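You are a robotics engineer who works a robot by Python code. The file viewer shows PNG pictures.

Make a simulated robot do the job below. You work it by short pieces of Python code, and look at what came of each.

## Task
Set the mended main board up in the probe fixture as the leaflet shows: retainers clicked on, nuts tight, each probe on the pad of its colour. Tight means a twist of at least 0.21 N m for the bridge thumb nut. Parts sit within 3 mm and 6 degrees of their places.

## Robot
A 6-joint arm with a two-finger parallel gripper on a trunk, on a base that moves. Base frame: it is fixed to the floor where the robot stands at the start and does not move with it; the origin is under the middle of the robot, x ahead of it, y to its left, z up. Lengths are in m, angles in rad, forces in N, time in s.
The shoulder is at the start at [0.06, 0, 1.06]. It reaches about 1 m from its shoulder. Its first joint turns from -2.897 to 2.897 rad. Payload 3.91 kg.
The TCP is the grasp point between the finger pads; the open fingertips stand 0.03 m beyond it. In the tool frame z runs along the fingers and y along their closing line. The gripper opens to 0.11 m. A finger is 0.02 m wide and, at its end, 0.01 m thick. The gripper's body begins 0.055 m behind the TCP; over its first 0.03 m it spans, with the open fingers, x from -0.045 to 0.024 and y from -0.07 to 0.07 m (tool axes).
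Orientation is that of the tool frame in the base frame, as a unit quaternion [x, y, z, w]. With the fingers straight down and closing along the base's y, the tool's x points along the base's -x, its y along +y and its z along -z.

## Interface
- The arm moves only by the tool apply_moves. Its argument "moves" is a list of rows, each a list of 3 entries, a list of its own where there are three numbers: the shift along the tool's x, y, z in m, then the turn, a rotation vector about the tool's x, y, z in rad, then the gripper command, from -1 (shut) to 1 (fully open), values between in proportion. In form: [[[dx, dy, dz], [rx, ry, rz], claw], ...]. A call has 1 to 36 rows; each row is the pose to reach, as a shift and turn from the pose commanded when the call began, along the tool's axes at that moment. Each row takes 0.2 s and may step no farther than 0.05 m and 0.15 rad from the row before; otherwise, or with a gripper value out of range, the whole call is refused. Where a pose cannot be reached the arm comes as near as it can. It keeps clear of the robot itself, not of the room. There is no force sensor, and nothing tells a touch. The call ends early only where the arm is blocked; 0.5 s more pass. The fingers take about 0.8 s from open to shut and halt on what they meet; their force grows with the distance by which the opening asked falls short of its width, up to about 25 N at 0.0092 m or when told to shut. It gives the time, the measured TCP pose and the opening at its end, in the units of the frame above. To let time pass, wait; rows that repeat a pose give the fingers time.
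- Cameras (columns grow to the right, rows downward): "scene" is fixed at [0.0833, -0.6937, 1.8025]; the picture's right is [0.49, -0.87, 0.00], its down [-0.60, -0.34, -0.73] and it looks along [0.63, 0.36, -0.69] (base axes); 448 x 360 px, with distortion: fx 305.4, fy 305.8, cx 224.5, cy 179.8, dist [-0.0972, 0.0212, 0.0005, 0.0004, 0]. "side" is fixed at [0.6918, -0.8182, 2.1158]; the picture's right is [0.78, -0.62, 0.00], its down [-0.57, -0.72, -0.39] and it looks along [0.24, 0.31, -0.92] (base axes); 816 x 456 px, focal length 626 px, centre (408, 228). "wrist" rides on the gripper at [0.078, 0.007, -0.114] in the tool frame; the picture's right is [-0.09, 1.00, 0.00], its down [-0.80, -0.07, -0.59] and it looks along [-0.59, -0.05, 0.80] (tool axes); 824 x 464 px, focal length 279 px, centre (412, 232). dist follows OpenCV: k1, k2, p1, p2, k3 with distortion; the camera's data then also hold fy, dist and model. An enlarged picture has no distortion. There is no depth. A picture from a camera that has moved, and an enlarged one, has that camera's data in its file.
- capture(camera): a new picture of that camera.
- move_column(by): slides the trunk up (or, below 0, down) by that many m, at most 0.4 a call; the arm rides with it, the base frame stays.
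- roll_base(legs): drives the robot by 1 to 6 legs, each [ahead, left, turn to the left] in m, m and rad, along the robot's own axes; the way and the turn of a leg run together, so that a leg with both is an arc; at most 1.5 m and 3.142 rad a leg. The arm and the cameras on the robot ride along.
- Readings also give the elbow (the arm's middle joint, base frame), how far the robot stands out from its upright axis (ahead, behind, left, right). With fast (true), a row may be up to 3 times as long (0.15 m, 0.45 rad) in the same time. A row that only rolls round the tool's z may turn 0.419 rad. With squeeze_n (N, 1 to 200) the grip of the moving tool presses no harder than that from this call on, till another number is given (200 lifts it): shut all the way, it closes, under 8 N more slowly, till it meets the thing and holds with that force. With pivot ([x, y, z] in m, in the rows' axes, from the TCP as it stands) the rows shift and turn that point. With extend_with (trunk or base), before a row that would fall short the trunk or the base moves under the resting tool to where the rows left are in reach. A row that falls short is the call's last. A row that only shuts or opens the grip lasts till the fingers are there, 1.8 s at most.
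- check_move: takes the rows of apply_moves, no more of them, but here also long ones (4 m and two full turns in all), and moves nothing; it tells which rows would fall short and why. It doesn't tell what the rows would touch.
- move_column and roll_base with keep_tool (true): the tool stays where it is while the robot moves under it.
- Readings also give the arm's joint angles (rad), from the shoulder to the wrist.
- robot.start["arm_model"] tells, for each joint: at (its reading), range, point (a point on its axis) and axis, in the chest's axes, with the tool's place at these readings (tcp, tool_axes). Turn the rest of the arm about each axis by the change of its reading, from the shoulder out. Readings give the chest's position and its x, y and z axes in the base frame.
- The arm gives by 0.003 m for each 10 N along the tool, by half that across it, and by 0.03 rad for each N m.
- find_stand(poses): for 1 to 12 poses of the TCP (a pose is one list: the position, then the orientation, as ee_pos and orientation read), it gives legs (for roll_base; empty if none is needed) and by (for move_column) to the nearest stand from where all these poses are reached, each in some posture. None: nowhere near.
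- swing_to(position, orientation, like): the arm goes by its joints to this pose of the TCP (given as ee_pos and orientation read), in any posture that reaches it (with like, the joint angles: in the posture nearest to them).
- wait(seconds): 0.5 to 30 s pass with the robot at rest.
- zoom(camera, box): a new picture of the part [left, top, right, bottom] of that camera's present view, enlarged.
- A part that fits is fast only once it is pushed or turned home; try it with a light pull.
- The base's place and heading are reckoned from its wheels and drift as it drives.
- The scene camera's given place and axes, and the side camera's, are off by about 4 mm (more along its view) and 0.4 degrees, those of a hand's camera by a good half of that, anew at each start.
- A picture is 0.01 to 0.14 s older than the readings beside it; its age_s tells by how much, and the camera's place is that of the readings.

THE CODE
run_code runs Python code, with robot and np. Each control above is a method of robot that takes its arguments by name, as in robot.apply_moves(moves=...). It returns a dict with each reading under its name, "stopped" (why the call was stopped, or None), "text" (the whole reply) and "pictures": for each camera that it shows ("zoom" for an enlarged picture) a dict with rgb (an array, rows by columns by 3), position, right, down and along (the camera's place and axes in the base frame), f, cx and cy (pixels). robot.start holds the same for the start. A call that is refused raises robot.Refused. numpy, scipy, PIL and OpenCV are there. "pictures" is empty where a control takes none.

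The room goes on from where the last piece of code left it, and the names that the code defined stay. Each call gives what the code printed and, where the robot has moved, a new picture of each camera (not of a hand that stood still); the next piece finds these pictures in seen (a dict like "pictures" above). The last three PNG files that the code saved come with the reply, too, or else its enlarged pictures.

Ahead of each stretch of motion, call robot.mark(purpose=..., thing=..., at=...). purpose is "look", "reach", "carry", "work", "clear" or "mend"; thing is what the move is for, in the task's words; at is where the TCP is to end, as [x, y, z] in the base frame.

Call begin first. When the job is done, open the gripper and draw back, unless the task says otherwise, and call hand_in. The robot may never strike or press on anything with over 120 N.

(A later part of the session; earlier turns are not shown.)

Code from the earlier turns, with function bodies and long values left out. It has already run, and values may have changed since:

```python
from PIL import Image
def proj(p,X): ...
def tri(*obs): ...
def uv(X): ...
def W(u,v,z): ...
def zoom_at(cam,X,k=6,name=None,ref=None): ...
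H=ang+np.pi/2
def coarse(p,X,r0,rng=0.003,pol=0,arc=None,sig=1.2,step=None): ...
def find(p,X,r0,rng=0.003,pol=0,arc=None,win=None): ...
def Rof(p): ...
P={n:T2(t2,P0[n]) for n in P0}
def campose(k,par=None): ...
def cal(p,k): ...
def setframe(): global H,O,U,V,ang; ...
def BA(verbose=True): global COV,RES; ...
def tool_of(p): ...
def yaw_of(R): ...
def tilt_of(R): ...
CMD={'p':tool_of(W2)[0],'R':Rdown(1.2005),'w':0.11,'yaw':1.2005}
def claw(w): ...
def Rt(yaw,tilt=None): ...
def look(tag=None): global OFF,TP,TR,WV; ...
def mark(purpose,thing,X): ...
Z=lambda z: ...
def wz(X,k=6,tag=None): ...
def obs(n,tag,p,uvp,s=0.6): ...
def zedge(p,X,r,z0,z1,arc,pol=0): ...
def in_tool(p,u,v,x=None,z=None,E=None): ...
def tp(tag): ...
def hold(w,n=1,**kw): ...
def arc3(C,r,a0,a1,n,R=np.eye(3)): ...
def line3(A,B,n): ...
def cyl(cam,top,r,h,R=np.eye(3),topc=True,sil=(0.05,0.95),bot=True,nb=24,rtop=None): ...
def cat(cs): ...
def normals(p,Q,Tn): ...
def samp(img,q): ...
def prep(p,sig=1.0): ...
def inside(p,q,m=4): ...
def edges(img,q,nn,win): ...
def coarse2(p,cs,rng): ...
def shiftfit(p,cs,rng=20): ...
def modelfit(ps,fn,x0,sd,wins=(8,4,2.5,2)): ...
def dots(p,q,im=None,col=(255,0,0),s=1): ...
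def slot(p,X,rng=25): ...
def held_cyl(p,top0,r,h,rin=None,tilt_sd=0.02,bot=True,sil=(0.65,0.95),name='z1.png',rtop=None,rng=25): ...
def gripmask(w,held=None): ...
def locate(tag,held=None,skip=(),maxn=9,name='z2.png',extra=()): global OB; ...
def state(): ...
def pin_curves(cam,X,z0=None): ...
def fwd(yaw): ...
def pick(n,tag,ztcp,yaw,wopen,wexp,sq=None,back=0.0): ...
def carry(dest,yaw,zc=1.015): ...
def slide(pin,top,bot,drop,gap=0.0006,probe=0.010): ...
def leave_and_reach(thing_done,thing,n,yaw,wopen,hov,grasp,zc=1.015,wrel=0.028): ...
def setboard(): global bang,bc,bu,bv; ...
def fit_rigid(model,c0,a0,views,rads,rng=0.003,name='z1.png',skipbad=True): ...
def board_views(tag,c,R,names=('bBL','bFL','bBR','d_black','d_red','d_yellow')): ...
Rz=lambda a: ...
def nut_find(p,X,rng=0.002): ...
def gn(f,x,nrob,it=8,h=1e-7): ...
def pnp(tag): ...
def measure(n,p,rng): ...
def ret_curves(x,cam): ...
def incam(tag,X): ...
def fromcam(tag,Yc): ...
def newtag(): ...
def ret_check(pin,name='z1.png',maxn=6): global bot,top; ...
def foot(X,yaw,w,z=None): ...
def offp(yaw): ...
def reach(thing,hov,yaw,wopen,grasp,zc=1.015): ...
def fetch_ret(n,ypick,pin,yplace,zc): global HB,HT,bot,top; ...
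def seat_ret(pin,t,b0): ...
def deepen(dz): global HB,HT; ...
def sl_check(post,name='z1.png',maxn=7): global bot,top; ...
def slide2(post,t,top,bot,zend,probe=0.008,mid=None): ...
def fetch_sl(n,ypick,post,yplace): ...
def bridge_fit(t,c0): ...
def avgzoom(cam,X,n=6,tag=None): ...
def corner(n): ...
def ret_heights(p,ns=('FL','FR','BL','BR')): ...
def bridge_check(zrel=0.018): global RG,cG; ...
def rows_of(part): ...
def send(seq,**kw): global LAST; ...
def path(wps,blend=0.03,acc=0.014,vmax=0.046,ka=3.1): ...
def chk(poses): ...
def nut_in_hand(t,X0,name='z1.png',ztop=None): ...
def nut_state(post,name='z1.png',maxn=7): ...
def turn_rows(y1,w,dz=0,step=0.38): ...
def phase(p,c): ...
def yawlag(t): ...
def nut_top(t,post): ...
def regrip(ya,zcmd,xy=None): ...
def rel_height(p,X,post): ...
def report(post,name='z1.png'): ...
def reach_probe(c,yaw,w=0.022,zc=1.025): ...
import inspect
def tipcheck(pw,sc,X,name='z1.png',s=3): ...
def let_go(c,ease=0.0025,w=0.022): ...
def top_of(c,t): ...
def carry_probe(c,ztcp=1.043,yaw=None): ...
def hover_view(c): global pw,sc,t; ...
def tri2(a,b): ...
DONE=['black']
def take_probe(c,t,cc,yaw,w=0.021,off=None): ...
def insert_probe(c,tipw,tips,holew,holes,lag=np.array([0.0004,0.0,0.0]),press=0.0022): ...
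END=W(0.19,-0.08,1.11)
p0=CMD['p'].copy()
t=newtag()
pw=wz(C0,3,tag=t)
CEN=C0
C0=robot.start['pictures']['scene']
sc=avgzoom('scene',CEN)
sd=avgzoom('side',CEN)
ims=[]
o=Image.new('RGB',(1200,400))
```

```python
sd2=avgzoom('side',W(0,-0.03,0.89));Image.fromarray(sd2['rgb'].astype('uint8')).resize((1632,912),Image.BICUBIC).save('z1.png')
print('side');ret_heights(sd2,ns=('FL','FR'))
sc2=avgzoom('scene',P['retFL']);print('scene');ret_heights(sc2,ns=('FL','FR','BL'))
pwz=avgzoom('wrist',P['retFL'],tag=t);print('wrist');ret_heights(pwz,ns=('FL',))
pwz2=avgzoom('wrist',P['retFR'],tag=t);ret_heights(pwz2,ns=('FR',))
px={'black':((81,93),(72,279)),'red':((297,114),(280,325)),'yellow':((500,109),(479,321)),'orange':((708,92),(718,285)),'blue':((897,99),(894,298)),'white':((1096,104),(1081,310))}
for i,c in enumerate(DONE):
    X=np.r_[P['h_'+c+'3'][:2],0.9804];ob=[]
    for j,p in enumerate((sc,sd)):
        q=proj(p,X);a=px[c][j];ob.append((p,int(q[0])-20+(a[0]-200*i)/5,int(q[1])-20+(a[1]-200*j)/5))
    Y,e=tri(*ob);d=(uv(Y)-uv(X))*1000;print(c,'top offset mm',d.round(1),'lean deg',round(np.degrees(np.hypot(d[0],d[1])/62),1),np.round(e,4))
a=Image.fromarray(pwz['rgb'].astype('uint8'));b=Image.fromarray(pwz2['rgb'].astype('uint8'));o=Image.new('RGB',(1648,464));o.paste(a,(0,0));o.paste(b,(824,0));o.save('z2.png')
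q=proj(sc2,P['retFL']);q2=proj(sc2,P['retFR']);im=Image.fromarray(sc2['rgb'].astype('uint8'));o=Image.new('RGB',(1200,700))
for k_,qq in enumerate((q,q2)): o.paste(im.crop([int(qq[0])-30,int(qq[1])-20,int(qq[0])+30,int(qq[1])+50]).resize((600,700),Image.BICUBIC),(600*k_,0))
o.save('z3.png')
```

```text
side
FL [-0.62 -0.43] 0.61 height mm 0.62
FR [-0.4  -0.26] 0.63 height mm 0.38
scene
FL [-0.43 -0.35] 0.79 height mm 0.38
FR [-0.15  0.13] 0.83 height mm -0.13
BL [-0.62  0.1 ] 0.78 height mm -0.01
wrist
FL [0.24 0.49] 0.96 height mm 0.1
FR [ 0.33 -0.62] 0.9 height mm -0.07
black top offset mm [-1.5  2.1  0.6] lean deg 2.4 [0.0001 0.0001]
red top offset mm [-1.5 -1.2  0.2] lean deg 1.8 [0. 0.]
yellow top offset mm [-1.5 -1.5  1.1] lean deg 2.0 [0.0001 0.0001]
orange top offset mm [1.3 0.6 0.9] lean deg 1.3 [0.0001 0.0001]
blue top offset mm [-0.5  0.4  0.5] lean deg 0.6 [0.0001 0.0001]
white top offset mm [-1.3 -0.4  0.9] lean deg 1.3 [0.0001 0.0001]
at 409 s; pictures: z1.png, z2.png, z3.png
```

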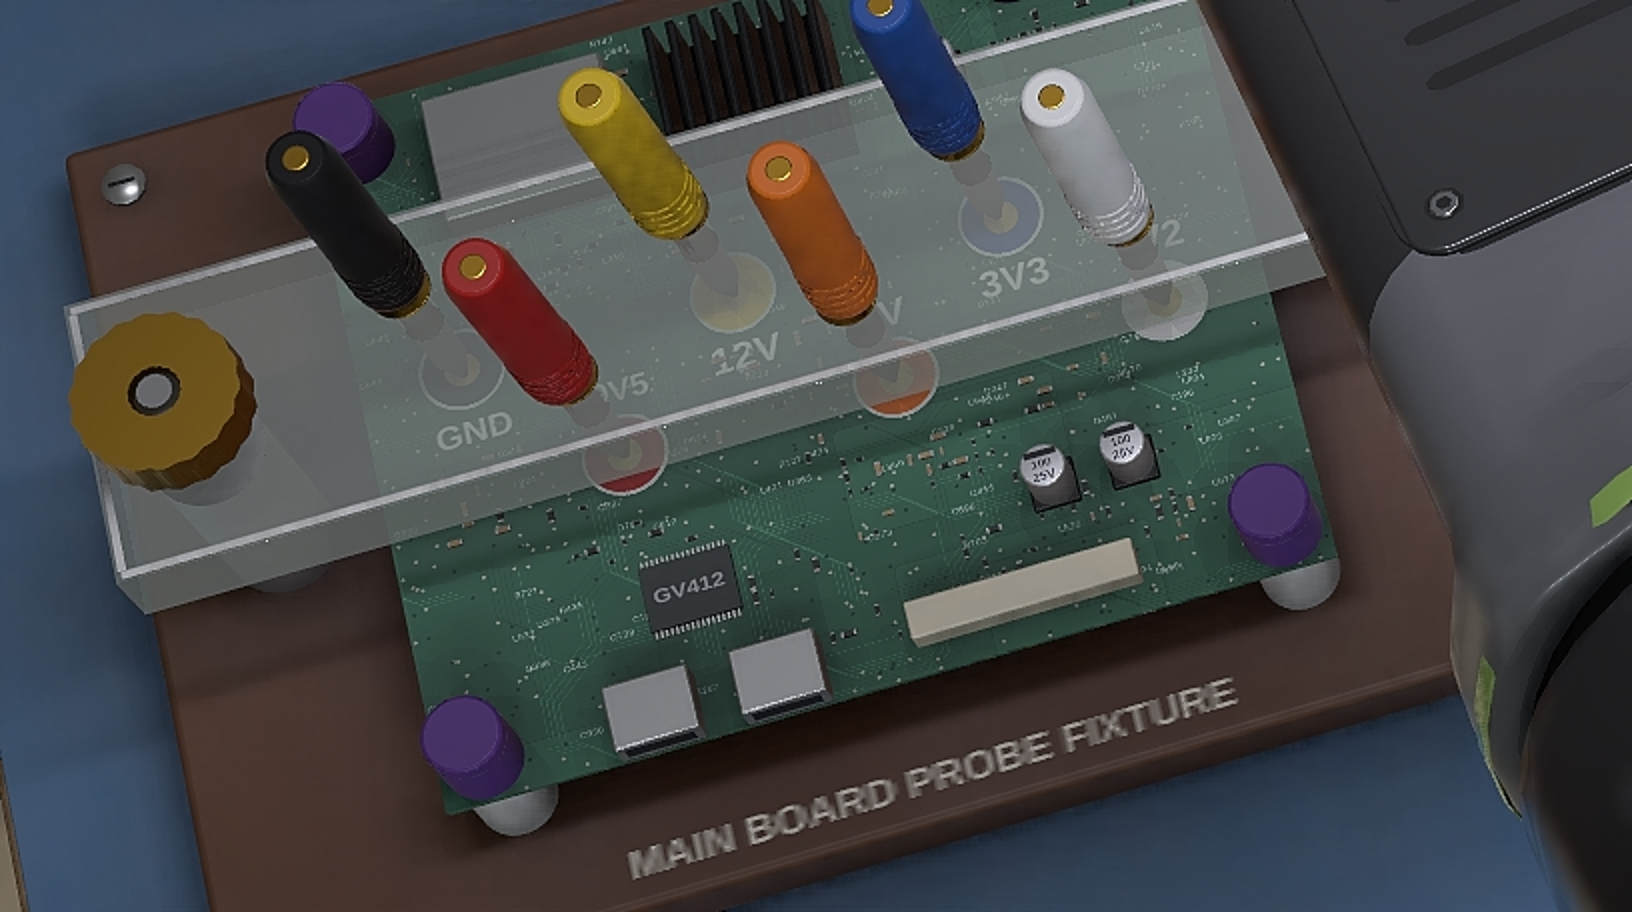

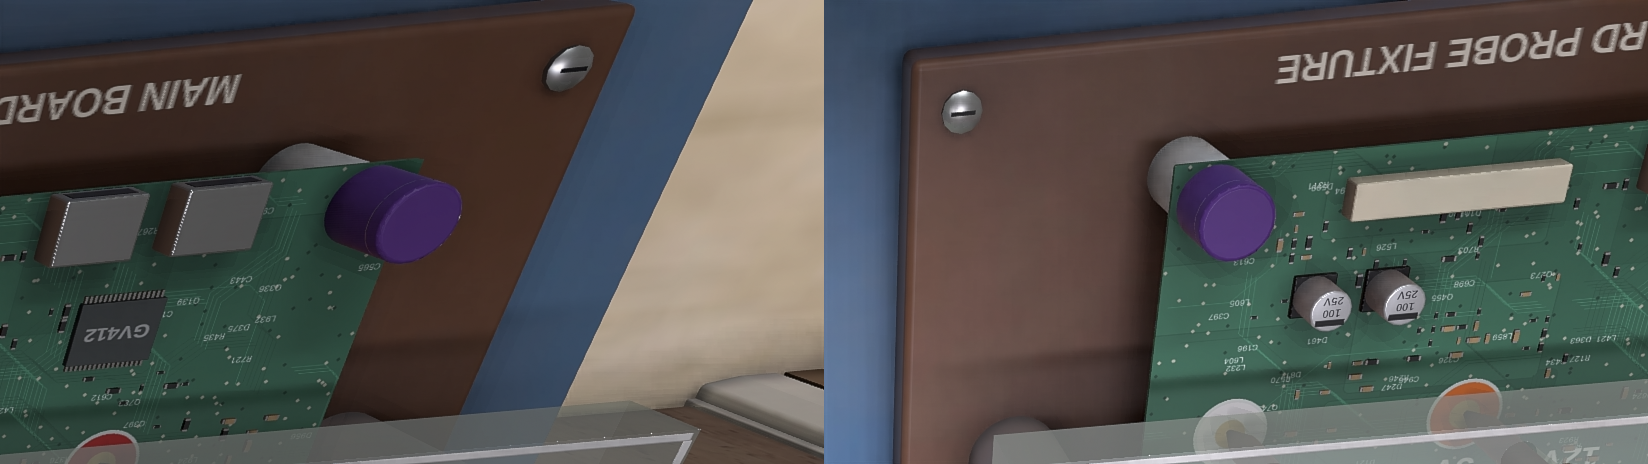

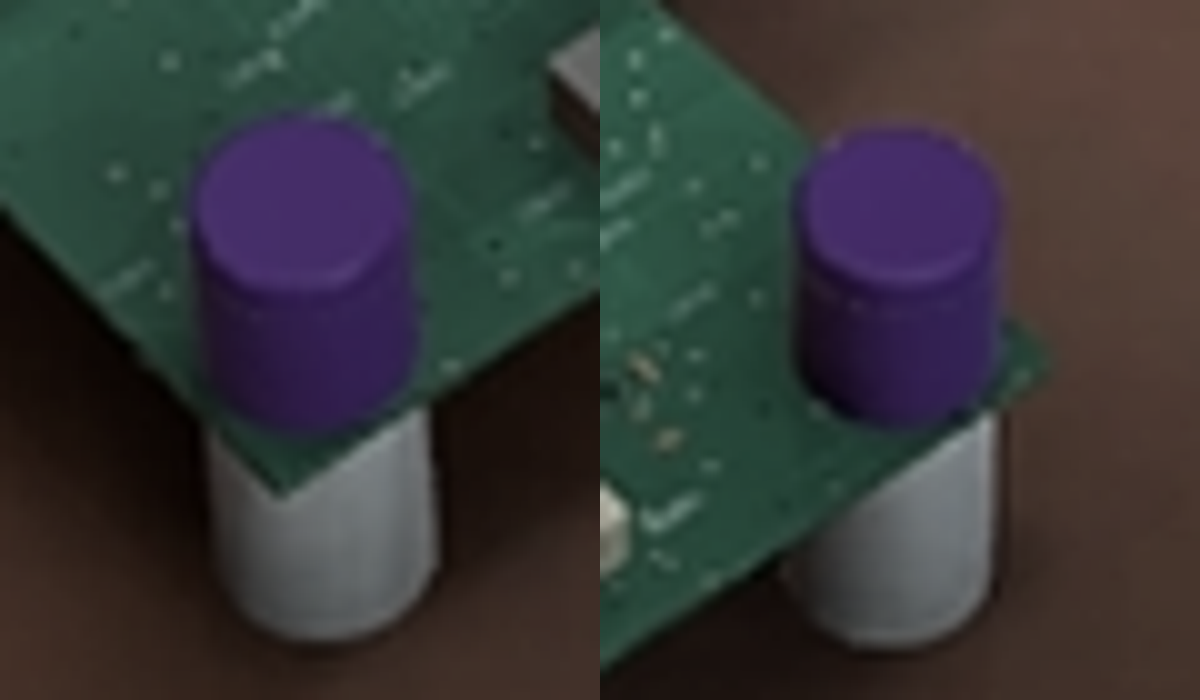

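Request:
hand_in()

```text
Handed in.
```

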